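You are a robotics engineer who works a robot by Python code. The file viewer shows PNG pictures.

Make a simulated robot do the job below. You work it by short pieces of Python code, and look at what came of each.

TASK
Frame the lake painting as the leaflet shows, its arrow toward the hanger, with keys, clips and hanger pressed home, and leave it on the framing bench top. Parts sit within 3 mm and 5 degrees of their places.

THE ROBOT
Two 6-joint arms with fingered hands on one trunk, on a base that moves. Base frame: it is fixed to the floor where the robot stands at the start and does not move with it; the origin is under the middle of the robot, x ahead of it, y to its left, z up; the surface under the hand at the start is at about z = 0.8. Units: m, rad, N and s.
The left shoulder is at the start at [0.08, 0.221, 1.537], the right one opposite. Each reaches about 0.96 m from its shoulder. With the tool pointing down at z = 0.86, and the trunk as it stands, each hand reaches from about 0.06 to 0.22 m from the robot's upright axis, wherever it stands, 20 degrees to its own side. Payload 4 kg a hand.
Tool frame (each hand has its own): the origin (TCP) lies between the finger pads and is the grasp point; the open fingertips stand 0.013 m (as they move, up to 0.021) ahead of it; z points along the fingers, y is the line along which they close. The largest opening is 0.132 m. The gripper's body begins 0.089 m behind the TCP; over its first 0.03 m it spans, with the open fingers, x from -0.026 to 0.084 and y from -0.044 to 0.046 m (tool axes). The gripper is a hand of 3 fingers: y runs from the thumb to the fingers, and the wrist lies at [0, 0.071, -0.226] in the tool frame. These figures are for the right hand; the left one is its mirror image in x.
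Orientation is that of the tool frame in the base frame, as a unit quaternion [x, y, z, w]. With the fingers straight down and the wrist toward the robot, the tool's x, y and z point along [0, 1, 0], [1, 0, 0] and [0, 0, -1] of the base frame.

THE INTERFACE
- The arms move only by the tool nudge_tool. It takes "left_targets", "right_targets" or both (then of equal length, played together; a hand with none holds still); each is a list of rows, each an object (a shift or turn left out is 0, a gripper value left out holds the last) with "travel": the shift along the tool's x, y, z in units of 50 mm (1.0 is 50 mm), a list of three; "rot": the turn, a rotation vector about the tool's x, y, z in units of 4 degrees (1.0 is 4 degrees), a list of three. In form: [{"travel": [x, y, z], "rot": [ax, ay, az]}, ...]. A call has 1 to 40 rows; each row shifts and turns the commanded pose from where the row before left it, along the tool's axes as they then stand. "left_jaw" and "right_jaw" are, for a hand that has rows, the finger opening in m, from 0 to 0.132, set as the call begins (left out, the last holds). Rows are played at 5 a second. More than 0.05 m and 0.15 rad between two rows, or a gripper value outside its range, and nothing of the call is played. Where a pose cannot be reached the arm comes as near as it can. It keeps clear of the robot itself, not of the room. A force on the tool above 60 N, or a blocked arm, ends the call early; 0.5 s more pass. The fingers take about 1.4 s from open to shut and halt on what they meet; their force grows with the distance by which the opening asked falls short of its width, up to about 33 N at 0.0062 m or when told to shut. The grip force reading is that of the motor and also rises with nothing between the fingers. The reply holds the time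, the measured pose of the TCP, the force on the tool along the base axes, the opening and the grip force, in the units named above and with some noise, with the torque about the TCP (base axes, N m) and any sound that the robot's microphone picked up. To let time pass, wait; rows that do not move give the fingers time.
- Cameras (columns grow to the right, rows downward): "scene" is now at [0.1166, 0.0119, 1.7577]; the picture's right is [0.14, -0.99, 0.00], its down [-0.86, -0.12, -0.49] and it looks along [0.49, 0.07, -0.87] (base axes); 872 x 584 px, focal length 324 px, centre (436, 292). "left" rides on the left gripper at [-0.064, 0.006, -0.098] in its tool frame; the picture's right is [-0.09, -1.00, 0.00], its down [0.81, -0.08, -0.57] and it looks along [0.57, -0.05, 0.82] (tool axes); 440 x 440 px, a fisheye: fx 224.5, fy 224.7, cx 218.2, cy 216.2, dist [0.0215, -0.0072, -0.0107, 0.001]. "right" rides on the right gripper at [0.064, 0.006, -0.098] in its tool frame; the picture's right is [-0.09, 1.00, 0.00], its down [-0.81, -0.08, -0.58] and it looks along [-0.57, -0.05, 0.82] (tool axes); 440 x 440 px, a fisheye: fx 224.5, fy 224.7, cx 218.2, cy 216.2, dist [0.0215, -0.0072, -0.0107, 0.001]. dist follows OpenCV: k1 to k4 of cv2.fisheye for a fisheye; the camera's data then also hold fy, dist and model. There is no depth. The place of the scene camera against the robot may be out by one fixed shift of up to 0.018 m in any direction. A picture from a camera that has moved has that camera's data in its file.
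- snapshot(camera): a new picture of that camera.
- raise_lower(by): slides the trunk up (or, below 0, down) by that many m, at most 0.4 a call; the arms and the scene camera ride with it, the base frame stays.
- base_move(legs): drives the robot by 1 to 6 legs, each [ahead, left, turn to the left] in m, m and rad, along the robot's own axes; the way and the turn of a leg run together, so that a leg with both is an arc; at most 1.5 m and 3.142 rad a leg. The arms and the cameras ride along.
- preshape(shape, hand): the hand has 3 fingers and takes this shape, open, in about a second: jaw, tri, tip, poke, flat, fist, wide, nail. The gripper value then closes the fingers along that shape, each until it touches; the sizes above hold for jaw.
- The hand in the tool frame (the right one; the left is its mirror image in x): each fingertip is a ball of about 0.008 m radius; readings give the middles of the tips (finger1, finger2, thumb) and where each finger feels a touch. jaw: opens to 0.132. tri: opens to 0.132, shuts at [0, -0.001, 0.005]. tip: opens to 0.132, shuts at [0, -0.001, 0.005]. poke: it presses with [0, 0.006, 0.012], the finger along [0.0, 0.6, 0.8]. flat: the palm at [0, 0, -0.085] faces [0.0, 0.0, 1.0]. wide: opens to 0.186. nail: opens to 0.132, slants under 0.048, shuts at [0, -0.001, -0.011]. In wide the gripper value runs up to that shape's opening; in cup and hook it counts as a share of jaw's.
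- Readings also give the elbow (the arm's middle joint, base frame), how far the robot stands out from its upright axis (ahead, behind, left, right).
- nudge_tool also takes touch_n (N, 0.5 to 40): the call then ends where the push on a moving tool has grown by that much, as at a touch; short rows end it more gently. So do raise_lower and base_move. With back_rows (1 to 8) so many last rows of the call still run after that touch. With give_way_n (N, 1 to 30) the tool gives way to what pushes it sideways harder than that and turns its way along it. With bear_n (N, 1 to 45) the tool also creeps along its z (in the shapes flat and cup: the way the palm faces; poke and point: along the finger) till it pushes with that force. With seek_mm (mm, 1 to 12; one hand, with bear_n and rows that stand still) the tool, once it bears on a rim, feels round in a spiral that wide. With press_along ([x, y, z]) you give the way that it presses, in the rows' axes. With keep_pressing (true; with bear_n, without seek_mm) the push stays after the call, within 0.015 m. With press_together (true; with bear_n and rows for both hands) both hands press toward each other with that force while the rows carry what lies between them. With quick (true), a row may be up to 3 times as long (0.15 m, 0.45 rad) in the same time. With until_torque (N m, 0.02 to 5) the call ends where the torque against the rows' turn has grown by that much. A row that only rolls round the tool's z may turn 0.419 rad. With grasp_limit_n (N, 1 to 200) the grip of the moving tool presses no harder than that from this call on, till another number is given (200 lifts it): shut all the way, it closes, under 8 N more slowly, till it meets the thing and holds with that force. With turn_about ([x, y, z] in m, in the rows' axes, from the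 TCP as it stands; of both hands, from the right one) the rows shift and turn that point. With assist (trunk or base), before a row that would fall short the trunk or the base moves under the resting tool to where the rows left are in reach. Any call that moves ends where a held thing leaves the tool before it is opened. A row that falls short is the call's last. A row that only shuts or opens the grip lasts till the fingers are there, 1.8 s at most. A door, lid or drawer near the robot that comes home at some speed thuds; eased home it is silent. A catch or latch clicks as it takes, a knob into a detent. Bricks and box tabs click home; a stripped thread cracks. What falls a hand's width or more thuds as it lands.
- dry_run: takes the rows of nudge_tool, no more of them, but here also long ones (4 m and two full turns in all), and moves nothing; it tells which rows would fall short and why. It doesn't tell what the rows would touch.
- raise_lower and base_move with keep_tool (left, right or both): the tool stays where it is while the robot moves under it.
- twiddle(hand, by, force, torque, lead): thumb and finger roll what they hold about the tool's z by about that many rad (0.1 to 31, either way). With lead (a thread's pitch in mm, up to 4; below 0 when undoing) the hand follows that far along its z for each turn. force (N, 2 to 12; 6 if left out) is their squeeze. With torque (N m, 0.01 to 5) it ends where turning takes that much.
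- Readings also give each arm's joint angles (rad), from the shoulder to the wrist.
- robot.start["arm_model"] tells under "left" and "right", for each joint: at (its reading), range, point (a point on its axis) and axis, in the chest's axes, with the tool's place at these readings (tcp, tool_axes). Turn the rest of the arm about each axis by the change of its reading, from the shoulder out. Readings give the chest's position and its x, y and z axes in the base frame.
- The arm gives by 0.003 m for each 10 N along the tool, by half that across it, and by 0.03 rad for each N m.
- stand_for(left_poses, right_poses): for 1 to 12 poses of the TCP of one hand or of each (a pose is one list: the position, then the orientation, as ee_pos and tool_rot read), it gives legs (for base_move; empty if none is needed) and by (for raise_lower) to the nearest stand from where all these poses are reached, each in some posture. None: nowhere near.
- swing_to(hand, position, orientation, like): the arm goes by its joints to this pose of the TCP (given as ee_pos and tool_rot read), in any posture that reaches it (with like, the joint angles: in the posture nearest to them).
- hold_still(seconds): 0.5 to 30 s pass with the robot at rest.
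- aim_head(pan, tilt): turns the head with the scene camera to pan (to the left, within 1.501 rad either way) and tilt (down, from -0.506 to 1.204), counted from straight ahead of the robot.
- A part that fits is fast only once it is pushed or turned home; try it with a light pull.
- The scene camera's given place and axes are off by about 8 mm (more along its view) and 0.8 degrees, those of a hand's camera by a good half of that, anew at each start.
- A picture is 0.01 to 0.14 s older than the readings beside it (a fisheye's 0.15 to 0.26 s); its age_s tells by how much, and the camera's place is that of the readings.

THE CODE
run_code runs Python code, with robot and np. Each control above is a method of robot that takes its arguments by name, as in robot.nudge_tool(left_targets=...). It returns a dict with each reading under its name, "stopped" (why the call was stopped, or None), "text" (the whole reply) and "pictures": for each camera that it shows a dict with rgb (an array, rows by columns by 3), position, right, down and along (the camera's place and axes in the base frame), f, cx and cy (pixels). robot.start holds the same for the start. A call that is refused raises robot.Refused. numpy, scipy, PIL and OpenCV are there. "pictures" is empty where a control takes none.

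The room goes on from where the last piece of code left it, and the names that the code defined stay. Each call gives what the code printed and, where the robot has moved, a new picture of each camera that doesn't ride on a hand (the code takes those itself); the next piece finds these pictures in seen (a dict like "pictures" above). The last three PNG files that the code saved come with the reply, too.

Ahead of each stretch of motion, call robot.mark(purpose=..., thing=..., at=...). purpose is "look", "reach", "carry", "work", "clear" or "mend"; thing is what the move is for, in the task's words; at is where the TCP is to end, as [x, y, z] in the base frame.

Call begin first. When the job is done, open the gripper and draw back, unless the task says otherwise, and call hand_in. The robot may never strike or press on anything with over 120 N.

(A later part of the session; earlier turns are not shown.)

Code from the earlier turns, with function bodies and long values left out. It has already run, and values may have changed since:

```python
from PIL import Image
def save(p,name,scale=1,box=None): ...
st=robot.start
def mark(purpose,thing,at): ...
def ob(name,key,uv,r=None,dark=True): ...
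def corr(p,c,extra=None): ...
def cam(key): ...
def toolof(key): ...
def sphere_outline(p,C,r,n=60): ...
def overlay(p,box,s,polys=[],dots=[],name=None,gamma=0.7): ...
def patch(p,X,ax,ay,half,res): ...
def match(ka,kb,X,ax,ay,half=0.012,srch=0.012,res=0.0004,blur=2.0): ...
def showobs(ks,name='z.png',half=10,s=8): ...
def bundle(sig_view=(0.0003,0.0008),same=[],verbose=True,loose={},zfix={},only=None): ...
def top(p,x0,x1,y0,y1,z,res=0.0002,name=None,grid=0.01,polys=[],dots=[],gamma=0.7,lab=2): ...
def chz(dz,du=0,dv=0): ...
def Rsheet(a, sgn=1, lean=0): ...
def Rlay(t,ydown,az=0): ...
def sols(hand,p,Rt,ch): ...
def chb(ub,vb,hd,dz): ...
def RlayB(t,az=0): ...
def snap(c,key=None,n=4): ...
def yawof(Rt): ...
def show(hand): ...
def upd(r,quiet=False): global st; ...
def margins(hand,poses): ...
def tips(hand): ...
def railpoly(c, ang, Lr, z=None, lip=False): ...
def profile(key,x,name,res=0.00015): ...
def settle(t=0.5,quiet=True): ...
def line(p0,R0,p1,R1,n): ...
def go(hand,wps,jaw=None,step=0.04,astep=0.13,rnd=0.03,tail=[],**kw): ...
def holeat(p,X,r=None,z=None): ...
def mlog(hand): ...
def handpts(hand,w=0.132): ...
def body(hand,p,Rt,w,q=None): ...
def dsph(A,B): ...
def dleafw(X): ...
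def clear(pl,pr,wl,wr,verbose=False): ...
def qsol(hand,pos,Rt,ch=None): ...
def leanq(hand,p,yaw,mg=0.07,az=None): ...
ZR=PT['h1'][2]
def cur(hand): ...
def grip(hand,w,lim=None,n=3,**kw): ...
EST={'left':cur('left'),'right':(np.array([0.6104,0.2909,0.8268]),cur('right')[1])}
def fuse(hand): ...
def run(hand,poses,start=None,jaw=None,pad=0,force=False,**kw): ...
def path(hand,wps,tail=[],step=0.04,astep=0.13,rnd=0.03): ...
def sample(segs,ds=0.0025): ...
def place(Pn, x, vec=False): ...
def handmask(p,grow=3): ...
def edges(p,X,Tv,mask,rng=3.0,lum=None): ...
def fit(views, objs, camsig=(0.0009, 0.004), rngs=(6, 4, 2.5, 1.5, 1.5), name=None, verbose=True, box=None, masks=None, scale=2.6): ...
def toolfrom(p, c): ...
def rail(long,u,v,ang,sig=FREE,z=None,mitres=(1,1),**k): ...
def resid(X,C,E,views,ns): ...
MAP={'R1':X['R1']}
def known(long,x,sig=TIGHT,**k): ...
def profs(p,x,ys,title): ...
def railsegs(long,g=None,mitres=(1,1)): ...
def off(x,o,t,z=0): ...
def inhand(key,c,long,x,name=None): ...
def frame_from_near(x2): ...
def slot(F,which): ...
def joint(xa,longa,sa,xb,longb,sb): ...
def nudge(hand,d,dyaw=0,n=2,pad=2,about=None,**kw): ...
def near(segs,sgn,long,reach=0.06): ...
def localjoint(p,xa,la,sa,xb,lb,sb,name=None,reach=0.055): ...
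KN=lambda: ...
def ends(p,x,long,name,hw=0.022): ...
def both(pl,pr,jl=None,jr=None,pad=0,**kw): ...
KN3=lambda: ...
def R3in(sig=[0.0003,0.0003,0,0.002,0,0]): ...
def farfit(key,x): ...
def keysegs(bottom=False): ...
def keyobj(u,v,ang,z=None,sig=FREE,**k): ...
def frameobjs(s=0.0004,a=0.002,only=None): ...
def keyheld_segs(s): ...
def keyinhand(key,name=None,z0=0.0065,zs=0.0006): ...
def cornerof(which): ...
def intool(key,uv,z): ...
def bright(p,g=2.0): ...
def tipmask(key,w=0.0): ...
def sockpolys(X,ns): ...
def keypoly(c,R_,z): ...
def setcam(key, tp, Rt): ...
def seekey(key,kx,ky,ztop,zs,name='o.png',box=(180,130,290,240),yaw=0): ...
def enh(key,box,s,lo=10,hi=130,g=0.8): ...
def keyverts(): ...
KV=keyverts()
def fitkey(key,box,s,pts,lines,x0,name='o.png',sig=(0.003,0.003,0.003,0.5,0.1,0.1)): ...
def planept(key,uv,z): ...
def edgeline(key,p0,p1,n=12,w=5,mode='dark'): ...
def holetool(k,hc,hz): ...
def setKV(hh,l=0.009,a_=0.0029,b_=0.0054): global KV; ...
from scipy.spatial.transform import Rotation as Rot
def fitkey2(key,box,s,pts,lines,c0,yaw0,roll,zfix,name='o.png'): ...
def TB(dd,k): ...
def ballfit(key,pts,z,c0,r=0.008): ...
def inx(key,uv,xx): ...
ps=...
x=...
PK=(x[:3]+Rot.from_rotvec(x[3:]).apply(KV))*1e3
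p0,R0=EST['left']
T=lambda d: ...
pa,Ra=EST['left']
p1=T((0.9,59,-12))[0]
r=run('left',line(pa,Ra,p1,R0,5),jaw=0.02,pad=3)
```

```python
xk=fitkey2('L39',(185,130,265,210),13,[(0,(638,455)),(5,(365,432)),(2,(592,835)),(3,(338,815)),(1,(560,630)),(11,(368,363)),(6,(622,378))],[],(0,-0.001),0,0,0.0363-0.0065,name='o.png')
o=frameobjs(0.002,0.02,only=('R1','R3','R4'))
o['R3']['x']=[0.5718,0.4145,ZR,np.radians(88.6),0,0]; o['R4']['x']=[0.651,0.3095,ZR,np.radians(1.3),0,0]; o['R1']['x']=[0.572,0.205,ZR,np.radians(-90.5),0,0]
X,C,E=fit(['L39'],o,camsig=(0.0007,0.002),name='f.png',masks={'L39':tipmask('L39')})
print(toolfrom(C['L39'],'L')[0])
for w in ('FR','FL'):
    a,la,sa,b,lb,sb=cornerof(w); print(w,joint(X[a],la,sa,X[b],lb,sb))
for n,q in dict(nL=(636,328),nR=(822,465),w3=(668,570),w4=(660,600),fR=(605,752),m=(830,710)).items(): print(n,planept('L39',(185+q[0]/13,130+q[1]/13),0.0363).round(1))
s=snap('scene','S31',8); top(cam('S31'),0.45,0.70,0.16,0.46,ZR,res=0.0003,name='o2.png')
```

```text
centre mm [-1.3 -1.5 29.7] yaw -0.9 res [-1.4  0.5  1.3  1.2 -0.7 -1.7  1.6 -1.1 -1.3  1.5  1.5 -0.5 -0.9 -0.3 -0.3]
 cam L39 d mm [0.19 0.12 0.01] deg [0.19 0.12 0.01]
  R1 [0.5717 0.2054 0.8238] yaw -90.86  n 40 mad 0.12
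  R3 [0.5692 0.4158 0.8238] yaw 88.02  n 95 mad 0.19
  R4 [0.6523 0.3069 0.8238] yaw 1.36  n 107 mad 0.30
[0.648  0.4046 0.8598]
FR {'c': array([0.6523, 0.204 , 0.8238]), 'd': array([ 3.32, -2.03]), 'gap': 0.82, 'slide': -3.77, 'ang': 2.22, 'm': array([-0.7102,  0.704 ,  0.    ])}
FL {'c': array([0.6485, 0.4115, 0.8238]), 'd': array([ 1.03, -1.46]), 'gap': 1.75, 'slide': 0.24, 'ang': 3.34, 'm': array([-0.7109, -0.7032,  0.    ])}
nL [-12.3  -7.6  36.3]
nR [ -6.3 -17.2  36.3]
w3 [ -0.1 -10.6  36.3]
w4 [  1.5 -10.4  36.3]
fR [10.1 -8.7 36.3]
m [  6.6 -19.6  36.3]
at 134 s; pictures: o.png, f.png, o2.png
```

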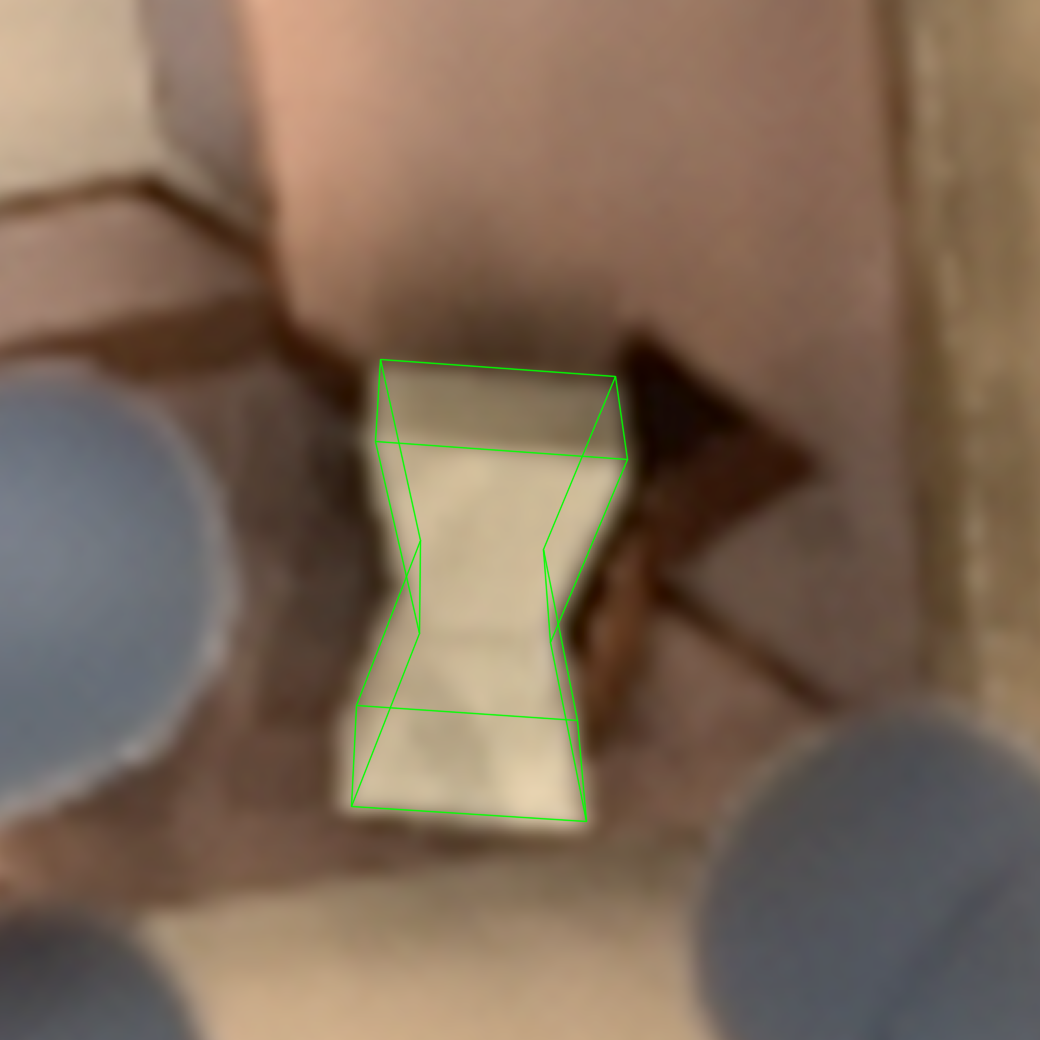

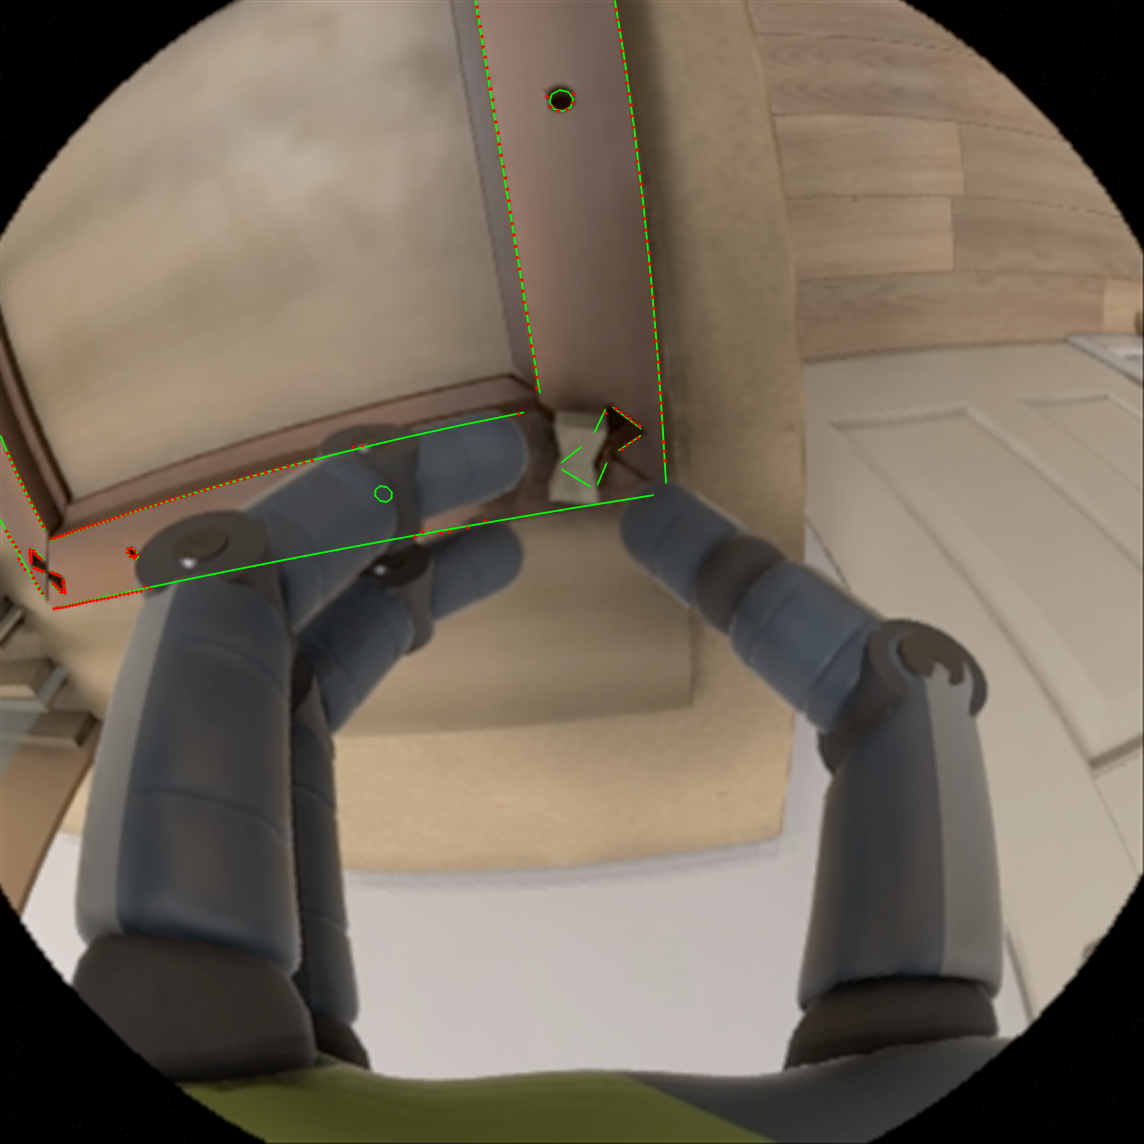

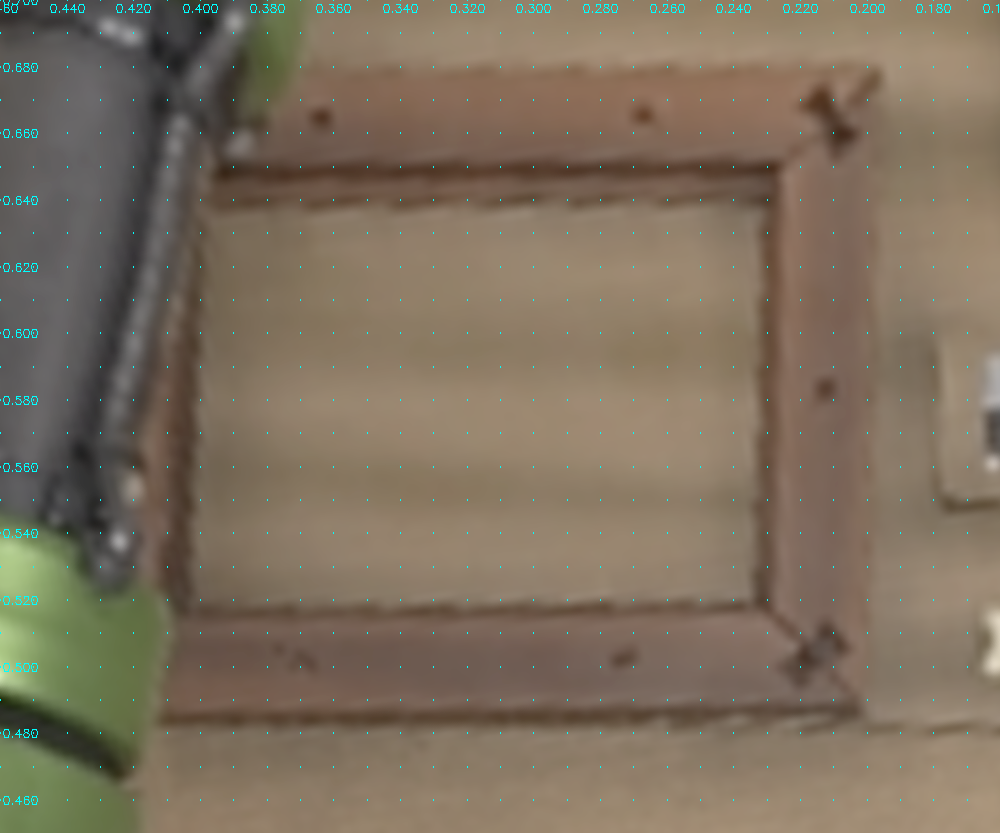

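```python
for k_ in ('R1','R3','R4'): MAP[k_]=np.array(X[k_])
EST['left']=(toolfrom(C['L39'],'L')[0],EST['left'][1])
p0,R0=EST['left']; R1=Rot.from_euler('z',0.9,degrees=True).as_matrix()@R0; p1=p0+R0@np.array([-0.0006,0.0007,0]); p1[2]=ZR+0.0168
mark('reach','key',p1)
r=run('left',line(p0,R0,p1+[0,0,0.004],R1,3)+[(p1,R1)],jaw=0.014,pad=3)
print(tips('left'))
p=snap('left','L40',10)
Image.fromarray(enh('L40',(185,145,265,225),13,0,130)).save('o.png')
```

```text
t 135.1 stopped None rows 7 margin 0.504
left pos [0.6469 0.4034 0.8404] yaw -103.82 z [-0.007  -0.0048 -1.    ] F [-0.1  0.2  0.1] T [-0.01 -0.01  0.  ] w 0.0143 g 0.2 q [-0.21  0.12  1.36 -0.69 -1.48 -1.54]
   fused [0.6468 0.4035 0.8397] err mm [-0.5 -0.6 -0.9] deg [ 0.05  0.21 -0.06]
[[-0.0113  0.0152  0.0049]
 [ 0.0117  0.0145  0.0047]
 [ 0.0003 -0.0169  0.0054]]
at 135 s; pictures: scene, o.png
```

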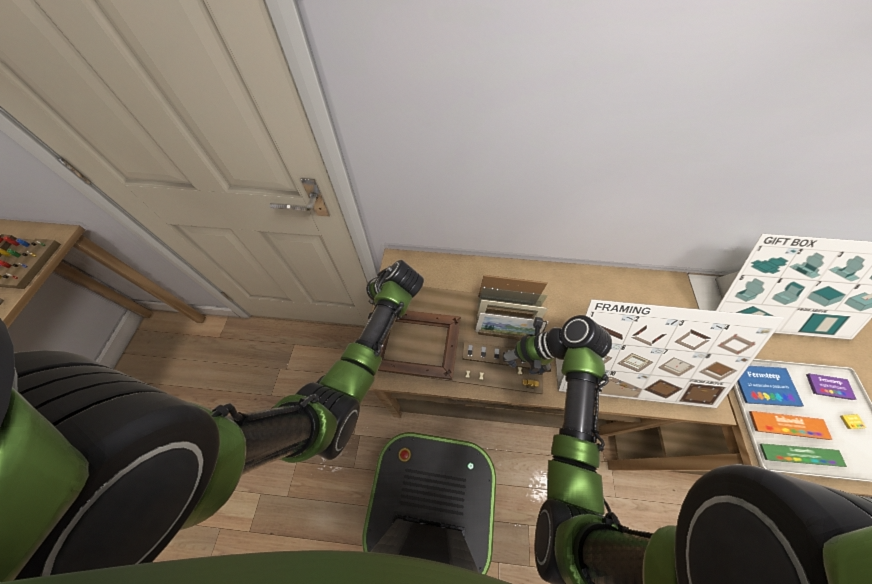

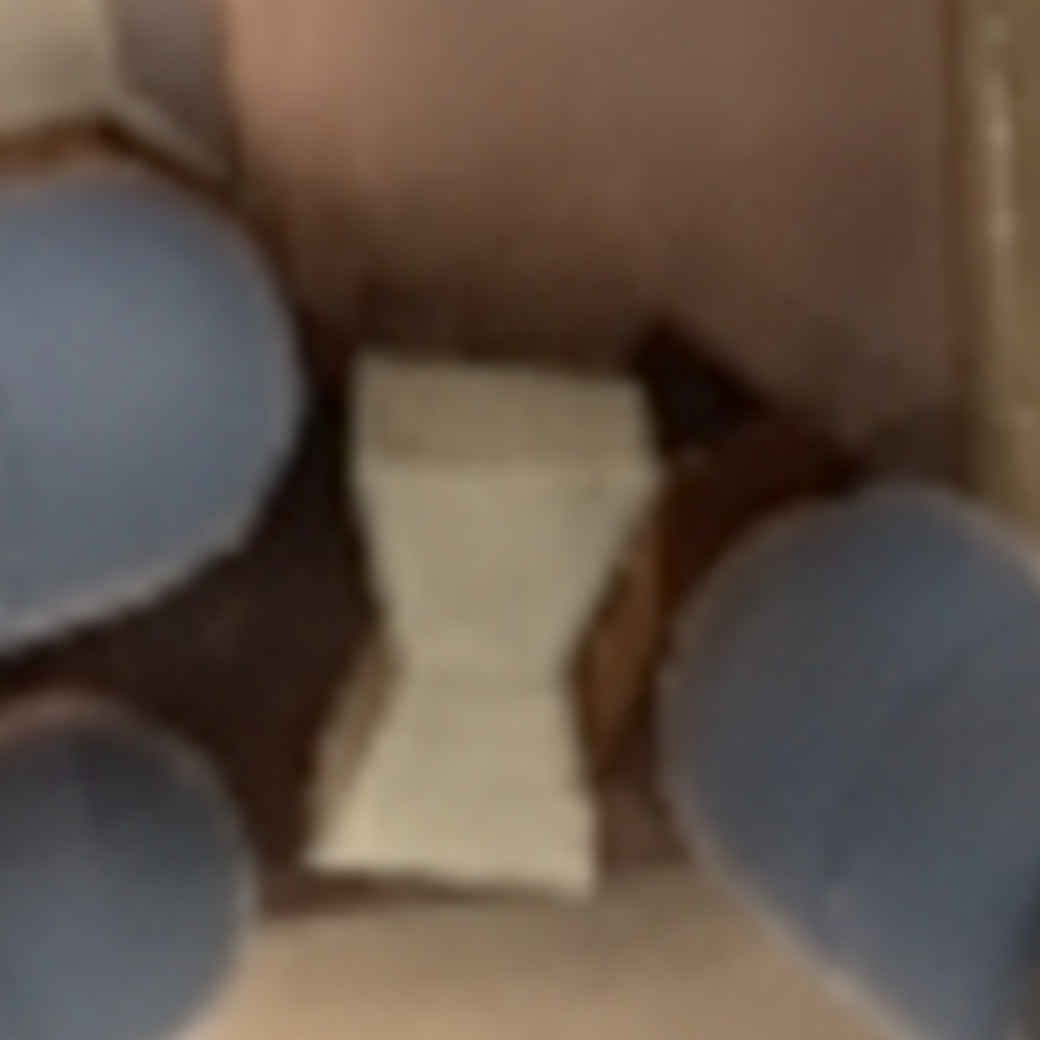

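```python
p0,R0=EST['left']; T=lambda d:(p0+R0@(np.array(d)*1e-3),R0)
r=run('left',[T((0,0.9,0))],pad=1)
r=grip('left',0.002,lim=4,n=5)
p=snap('left','L41',10)
Image.fromarray(enh('L41',(185,145,265,225),13,0,130)).save('o.png'); print(st['left_mean force'])
```

```text
t 135.6 stopped None rows 2 margin 0.527
left pos [0.648  0.4018 0.8409] yaw -103.82 z [-0.007  -0.0048 -1.    ] F [ 0.2 -0.   0. ] T [ 0.02 -0.    0.01] w 0.0143 g 0.0 q [-0.21  0.12  1.37 -0.7  -1.49 -1.54]
   fused [0.6478 0.4029 0.8406] err mm [ 0.8 -0.3  0. ] deg [ 0.04 -0.04 -0.05]
t 137.4 stopped None
  | left_touch: [[-0.0092, 0.0054, 0.0066], [0.0086, 0.0043, 0.0062], [0.001, -0.004, 0.0044]]
left pos [0.6481 0.4017 0.841 ] yaw -103.82 z [-0.007  -0.0048 -1.    ] F [ 0.1 -0.4 -0.3] T [0.01 0.01 0.02] w 0.0068 g 3.7 q [-0.21  0.12  1.37 -0.69 -1.49 -1.54]
   tips [[-0.0112, 0.0108, 0.0051], [0.012, 0.0105, 0.0044], [-0.0002, -0.0096, 0.0029]]
[0.16, 0.0, 0.32]
at 137 s; pictures: scene, o.png
```

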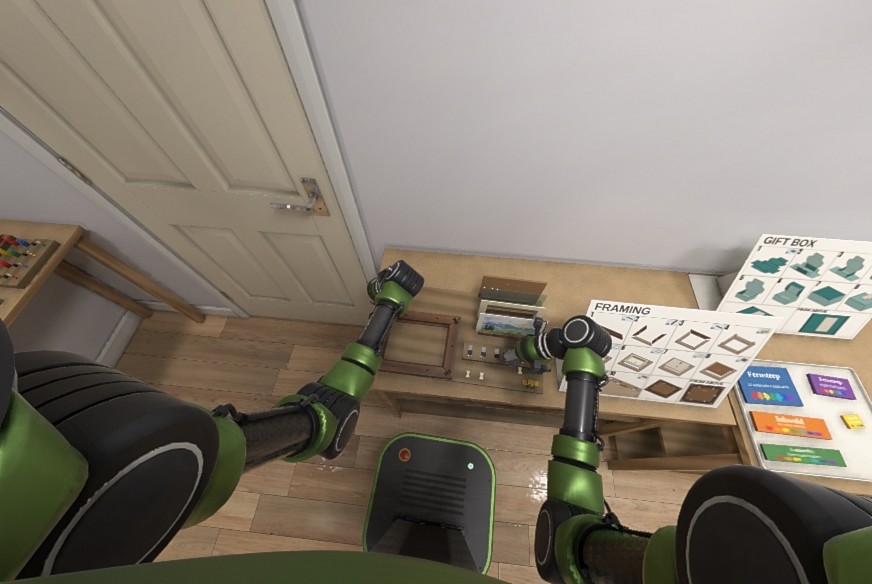

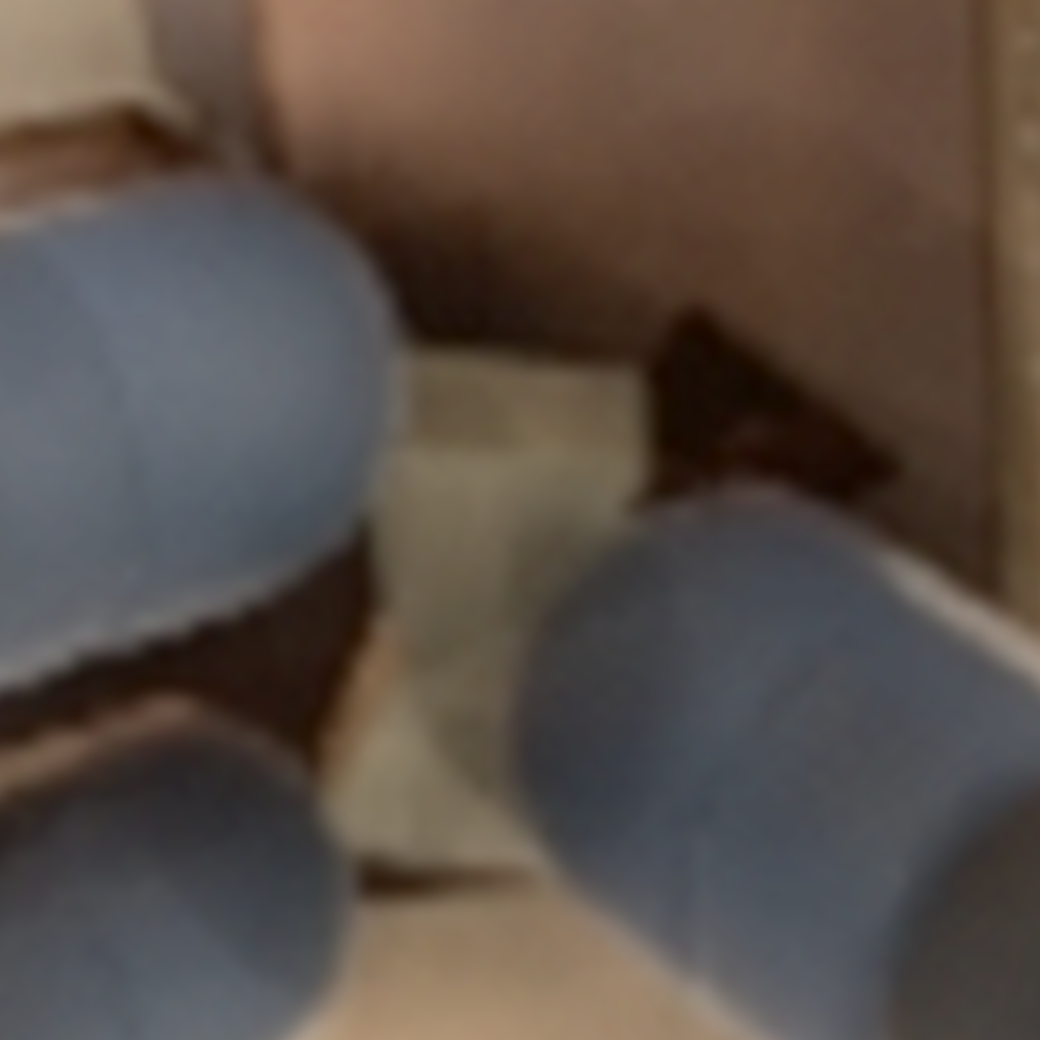

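```python
xk=fitkey2('L41',(185,145,265,225),13,[(0,(650,470)),(6,(645,370)),(3,(318,845))],[((0,5),[(420,450)]),((6,11),[(420,348)]),((3,2),[(420,866)]),((4,3),[(395,690)])],(0,-0.001),0,2,0.017-0.0065,name='o2.png')
nL=planept('L41',(185+688/13,145+303/13),0.017); nR=planept('L41',(185+907/13,145+468/13),0.017); print(nL,nR)
a=np.radians(31.2); sc=(nL+nR)/2+9.75*np.array([np.cos(a),np.sin(a),0]); print(sc)
p0,R0=EST['left']; sW=p0+R0@np.r_[sc[:2]*1e-3,0]
R1=Rot.from_euler('z',-(31.2-xk[2]),degrees=True).as_matrix()@R0; KH=np.array([xk[0],xk[1]-0.0002,0]); p1=sW-R1@KH; p1[2]=p0[2]+0.005
print(sW,p1,yawof(R1))
mark('carry','key',p1-[0,0,0.005])
pa=p0+[0,0,0.004]
r=run('left',[(p0+[0,0,0.0015],R0),(pa,R0)]+line(pa,R0,p1,R1,6),pad=3)
p=snap('left','L42',12)
Image.fromarray(enh('L42',(195,150,265,220),15,0,110)).save('o.png'); save(cam('L42'),'L42.png',2.5)
```

```text
centre mm [-0.9 -1.2 10.5] yaw 0.8 res [ 0.   1.1 -0.2 -0.3  0.4  0.3 -0.4  0.6 -1.   0.3 -0.1]
[-12.1114  -8.5751  17.    ] [ -5.6341 -18.6995  17.    ]
[-0.5329 -8.5865 17.    ]
[0.6485 0.4116 0.8405] [0.6482 0.4099 0.8455] -134.24479796667856
t 140.0 stopped None rows 11 margin 0.518
  | left_touch: [[-0.0097, 0.0046, 0.0059], [0.0076, 0.0054, 0.0065], [-0.0008, -0.0044, 0.0053]]
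left pos [0.648  0.4066 0.8447] yaw -134.16 z [-0.0106 -0.0083 -0.9999] F [-0.6  1.  -0.7] T [-0.   -0.01 -0.05] w 0.0074 g 3.9 q [-0.16  0.02  1.5  -0.61 -1.16 -2.03]
   fused [0.648  0.4079 0.8454] err mm [-0.2 -2.  -0.1] deg [-0.37  0.12  0.15]
at 140 s; pictures: scene, o2.png, o.png, L42.png
```

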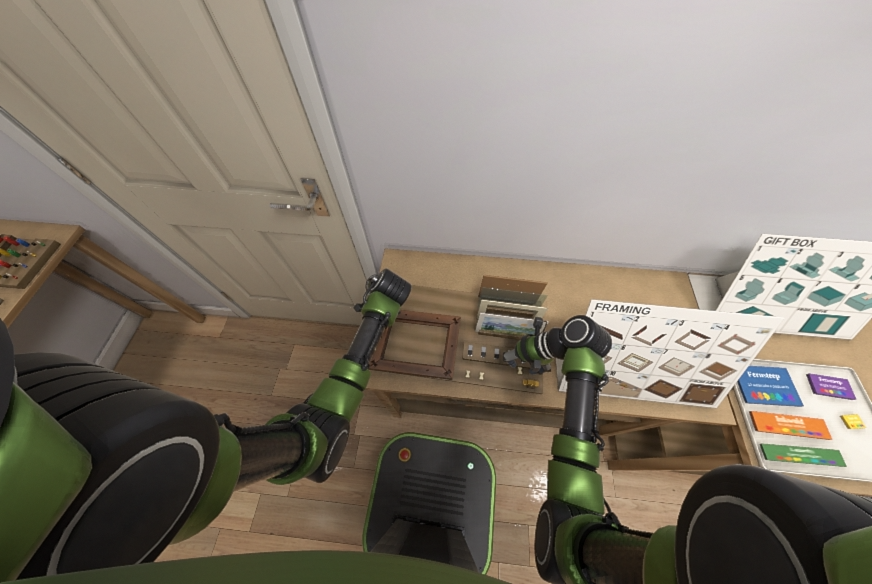

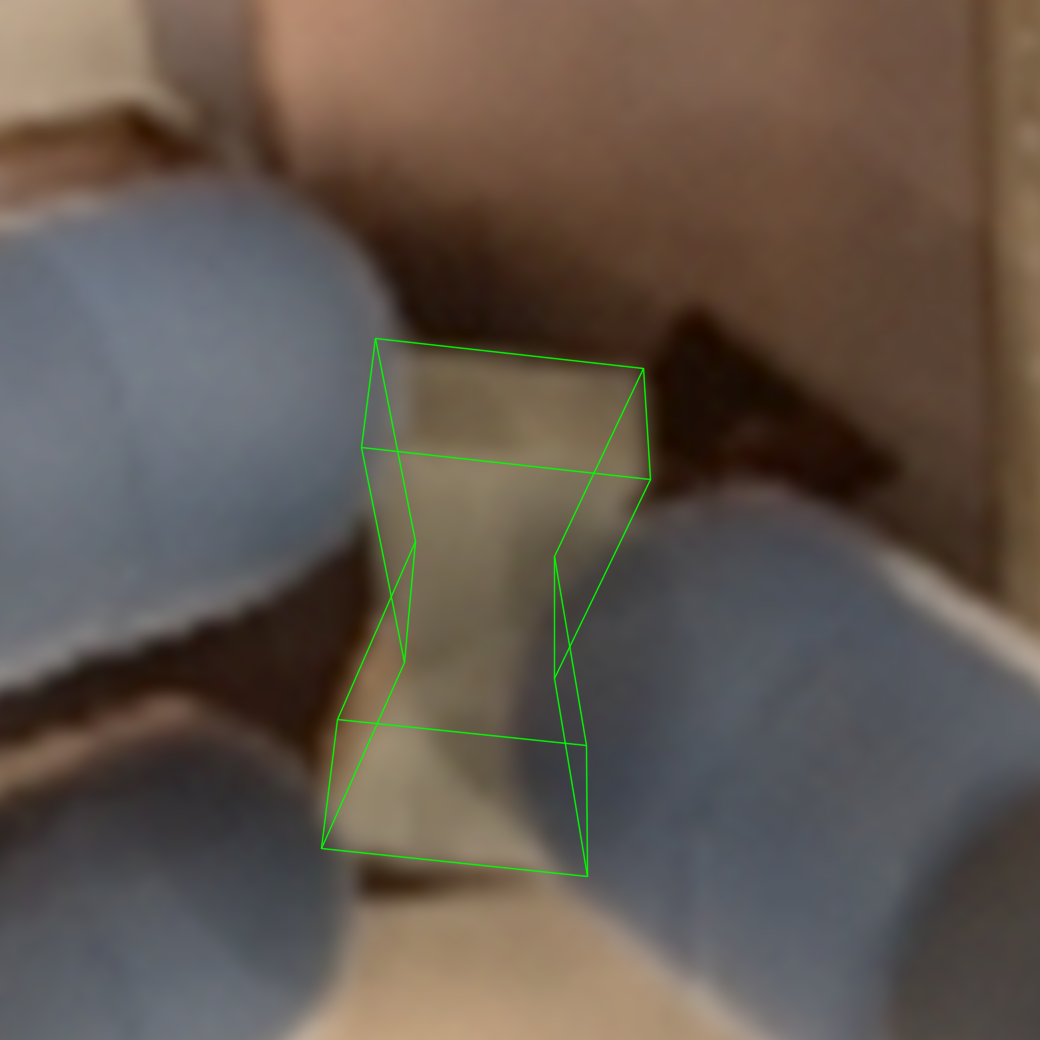

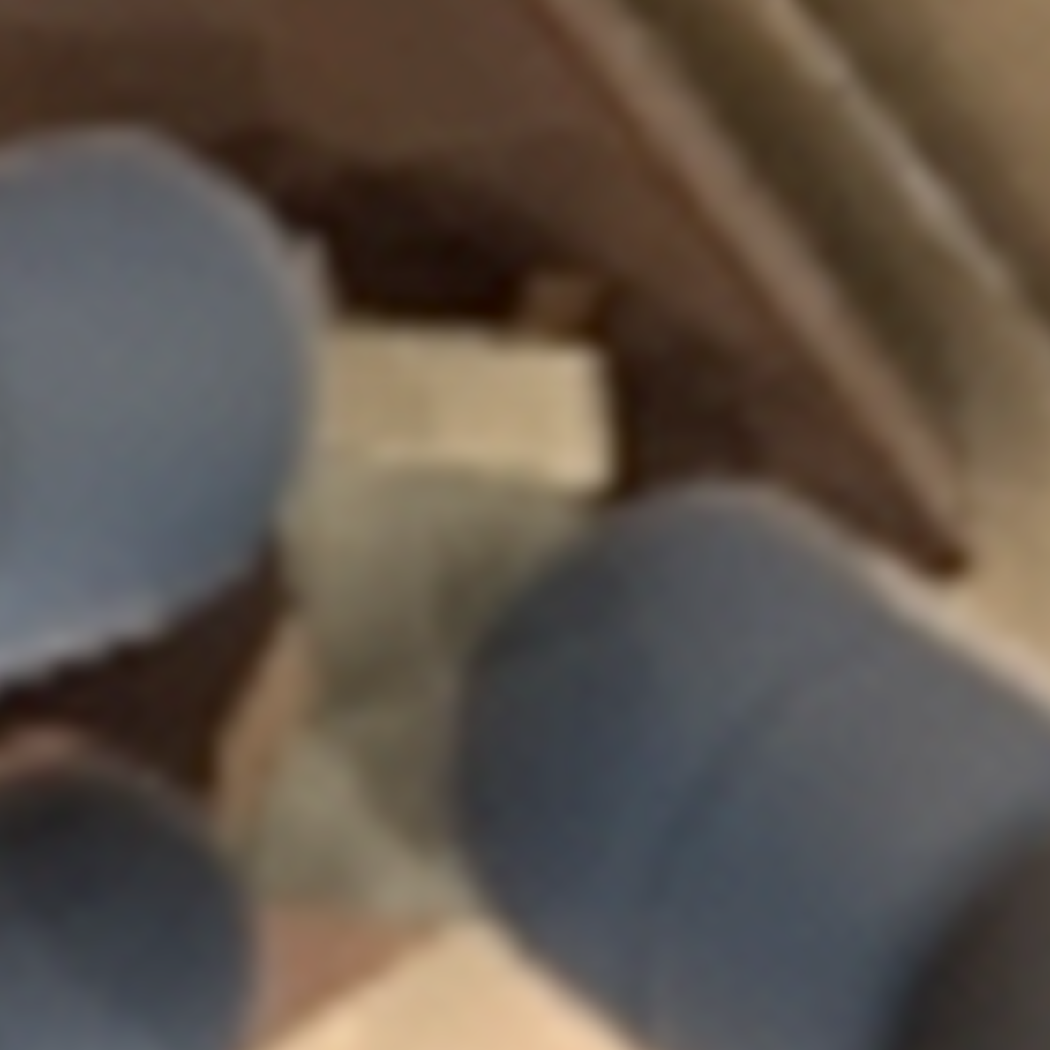

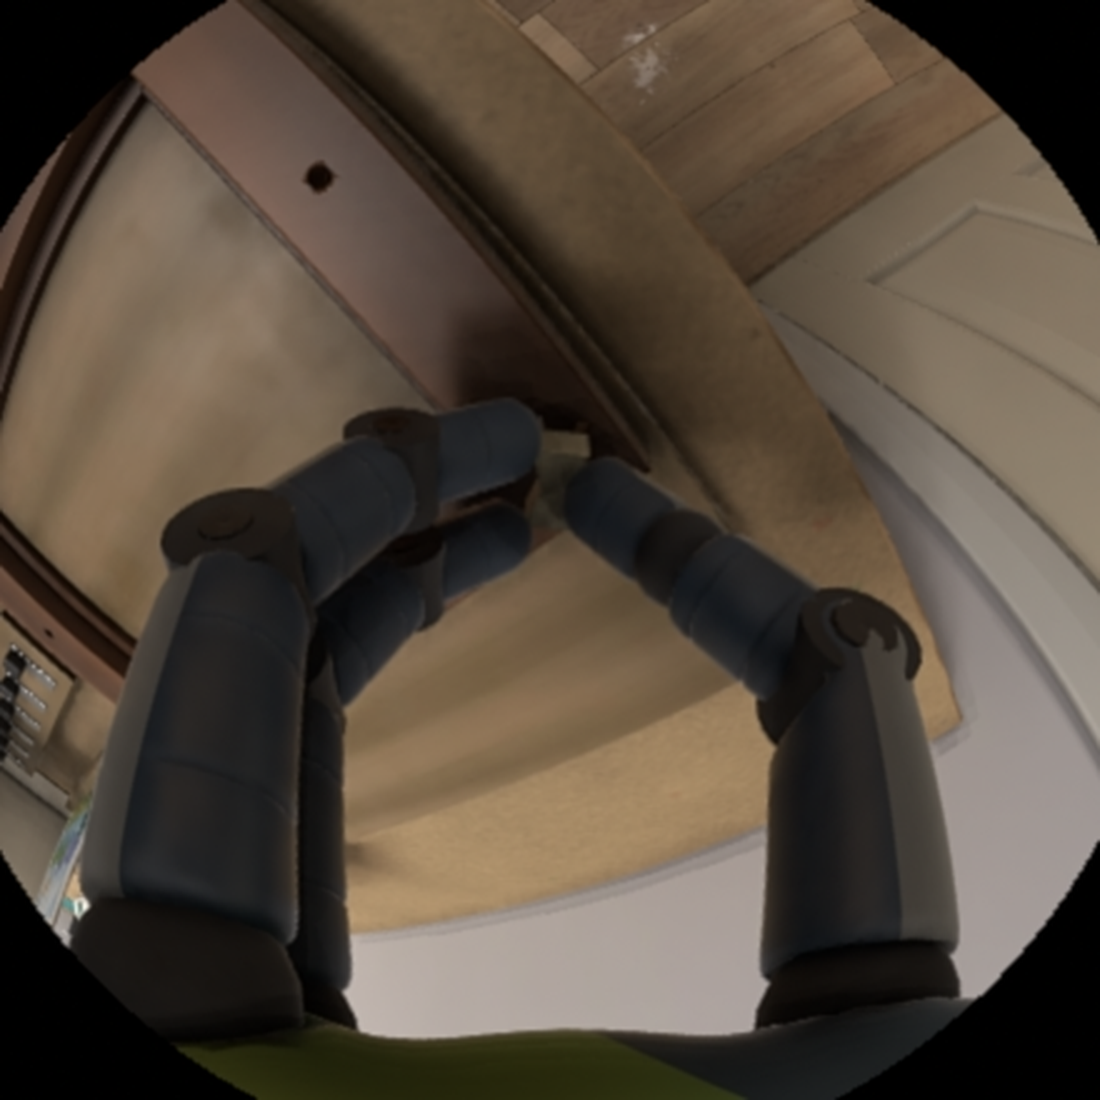

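```python
f=lambda x,y,z:planept('L42',(195+x/15,150+y/15),z).round(2)
print('sock',f(295,235,0.022),f(613,278,0.022),f(500,262,0.022))
print('key foot',f(603,352,0.0155),f(340,322,0.0155),'top',f(615,487,0.0055),f(247,890,0.0055))
print('tip',f(968,570,0.022))
c,hp=holetool('L42',(127,71),0.022); print(c,hp)
c2,hp2=holetool('L41',(215,20),0.017); print(c2,hp2)
```

```text
sock [-10.38   3.59  22.  ] [-9.76 -8.11 22.  ] [-9.99 -3.93 22.  ]
key foot [-9.67 -7.34 15.5 ] [-9.96  1.89 15.5 ] top [-9.44 -7.12  5.5 ] [7.26 3.6  5.5 ]
tip [  0.95 -23.37  22.  ]
[127.1941  70.5132] [-60.4187  50.8939  22.    ]
[220.0876  32.7962] [-78.7234   6.8085  17.    ]
at 140 s; pictures: none, as the robot has not moved
```

```python
p0,R0=EST['left']; T=lambda d:(p0+R0@(np.array(d)*1e-3),R0)
r=run('left',[T((0.4,-0.3,2)),T((0.4,-0.3,3.7)),T((0.4,-0.3,4.8)),T((0.4,-0.3,5.5)),T((0.4,-0.3,6.0))],pad=3)
print(st['left_mean force'])
p=snap('left','L43',12)
Image.fromarray(enh('L43',(195,150,265,220),15,0,110)).save('o.png')
```

```text
t 141.6 stopped None rows 8 margin 0.672
  | left_touch: [[-0.0098, 0.0051, 0.0049], [0.0074, 0.0052, 0.0057], [-0.0001, -0.004, 0.0047]]
left pos [0.6477 0.4074 0.8405] yaw -134.16 z [-0.0106 -0.0083 -0.9999] F [ 0.7 -0.1  0.6] T [ 0.01 -0.01  0.03] w 0.0074 g 4.2 q [-0.16  0.03  1.48 -0.61 -1.15 -2.02]
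   fused [0.6484 0.4083 0.8405] err mm [-0.2 -1.4  1. ] deg [ 0.04  0.02 -0.09]
[0.03, 0.07, 0.18]
at 142 s; pictures: scene, o.png
```

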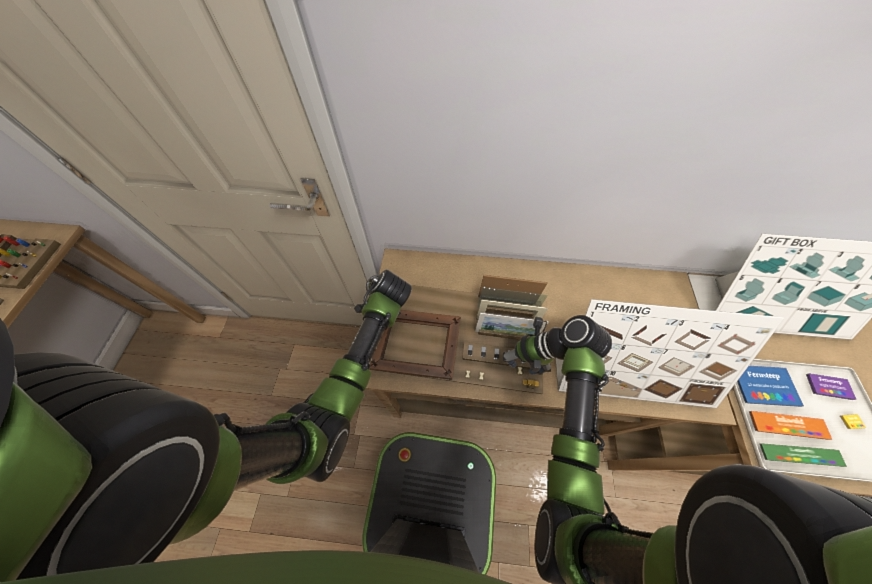

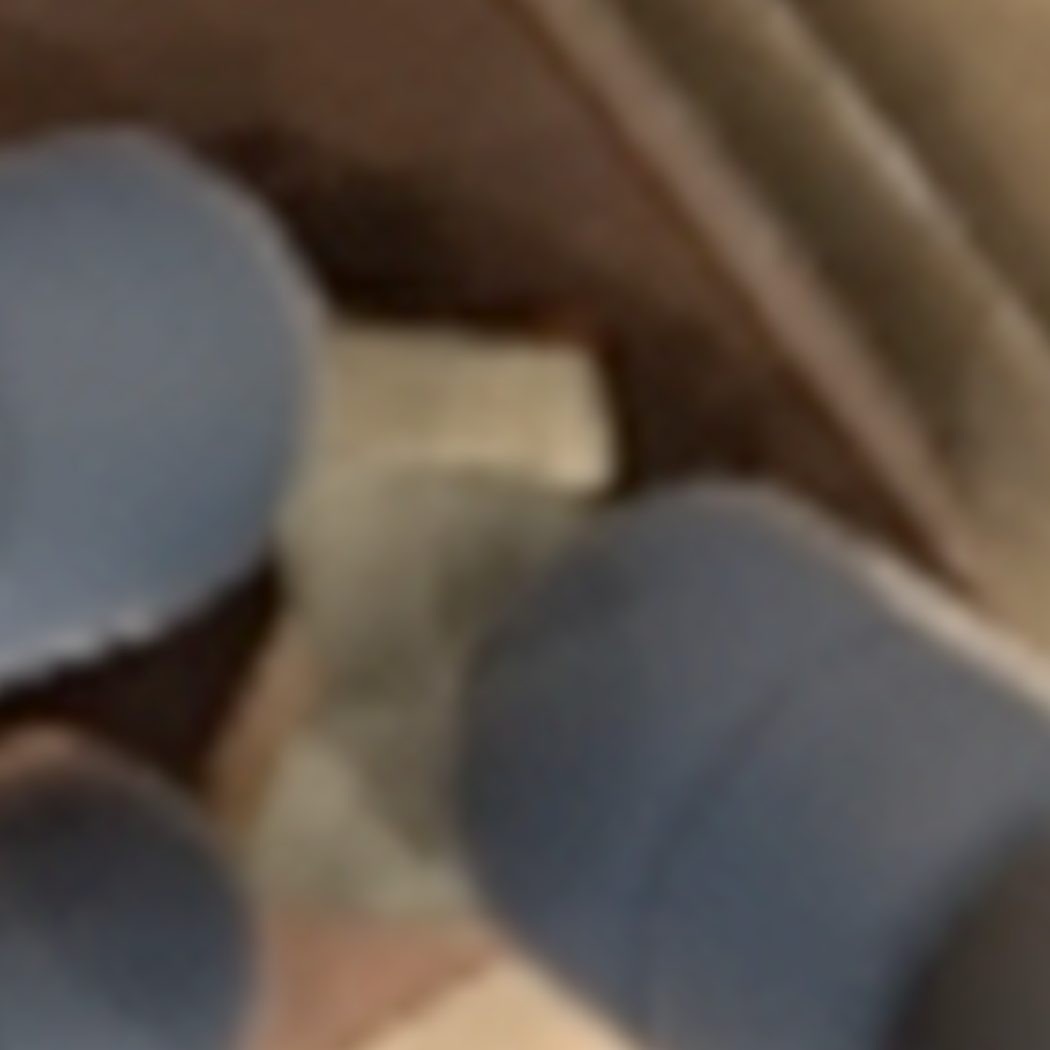

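```python
r=grip('left',0.016,n=3)
p=snap('left','L44',12)
Image.fromarray(enh('L44',(195,150,265,220),15,0,110)).save('o.png')
```

```text
t 143.0 stopped None
left pos [0.6482 0.409  0.8399] yaw -134.16 z [-0.0106 -0.0083 -0.9999] F [ 0.7  0.3 -0.1] T [0.   0.   0.03] w 0.015 g 0.0 q [-0.16  0.03  1.48 -0.61 -1.14 -2.02]
   tips [[-0.0117, 0.0152, 0.0063], [0.0122, 0.0159, 0.0054], [-0.0001, -0.0176, 0.0034]]
at 143 s; pictures: scene, o.png
```

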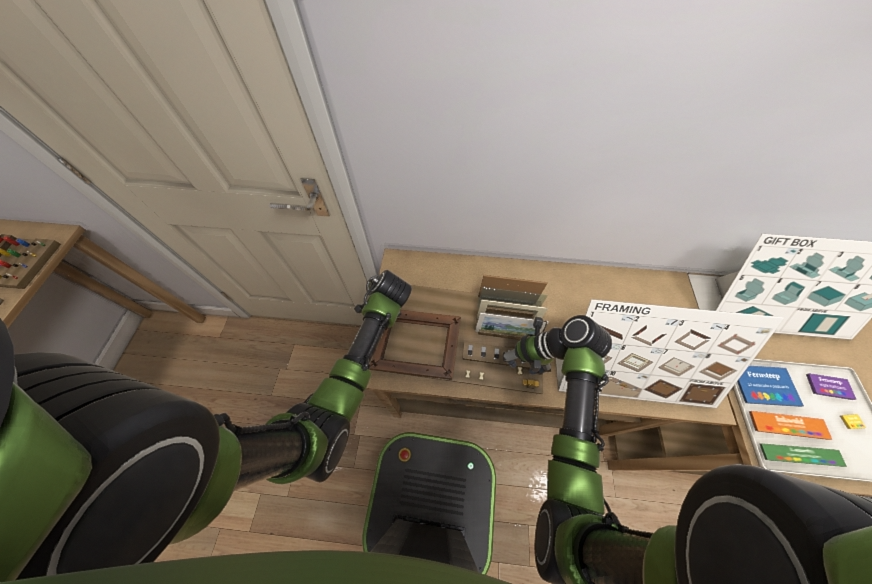

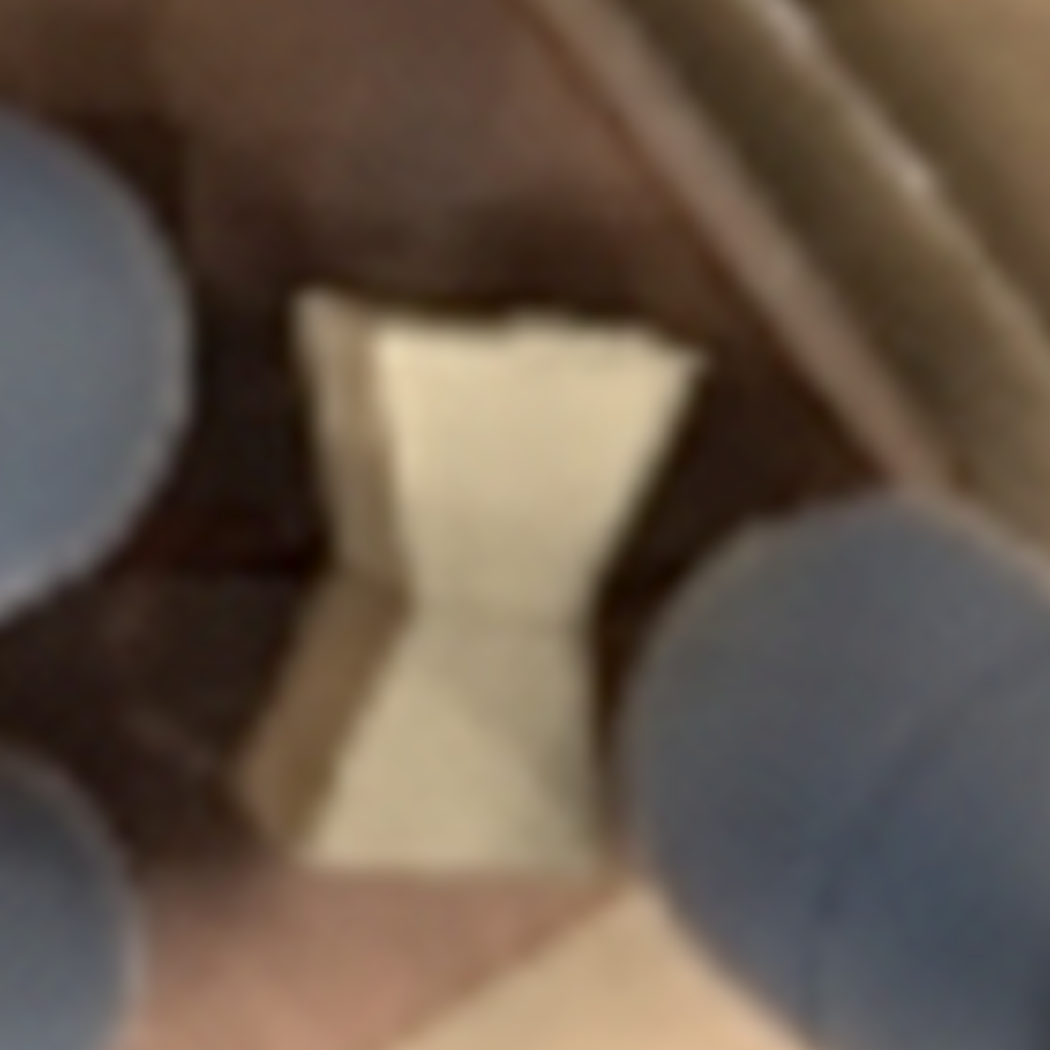

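```python
setKV(0.010,0.0092,0.0031,0.0057)
x=fitkey('L44',np.array((195,150,265,220)),15,[(5,(372,330)),(0,(714,355)),(4,(415,610)),(1,(585,625)),(3,(298,866)),(2,(606,876))],[((9,3),[(240,790)]),((10,4),[(345,575)])],np.array([-0.001,-0.003,0.014,-0.25,0.15,0]),sig=(0.003,0.003,0.003,0.5,0.3,0.1))
PK=(x[:3]+Rot.from_rotvec(x[3:]).apply(KV))*1e3; print(PK.round(1))
f=lambda x,y,z:planept('L44',(195+x/15,150+y/15),z).round(2)
print(f(295,288,0.0163),f(640,325,0.0163),f(325,565,0.0163),f(180,555,0.0163))
```

```text
centre mm [-2.7 -2.6 11.1] rot deg [-15.8  14.3   5.3] sd [0.9 0.3 1.3] [2.3 2.6 0.8] res [ 0.7  0.1 -1.8  0.8 -0.4 -0.  -0.1 -0.5  0.1  0.4  0.5  0.5  0.6 -2.2 -0.6  0.1 -1.  -0.1  0.3  0.9]
[[-12.  -10.   10.3]
 [ -3.4  -7.    7.3]
 [  5.8  -8.9   5.6]
 [  4.4   2.    2.7]
 [ -4.2  -1.    5.7]
 [-13.4   0.9   7.4]
 [ -9.7  -7.2  19.6]
 [ -1.1  -4.2  16.6]
 [  8.1  -6.1  14.9]
 [  6.7   4.8  12. ]
 [ -1.9   1.8  15. ]
 [-11.1   3.8  16.7]]
[-10.77   3.53  16.3 ] [-10.48  -8.6   16.3 ] [ 0.08  1.57 16.3 ] [ 0.12  6.85 16.3 ]
at 143 s; pictures: o.png
```

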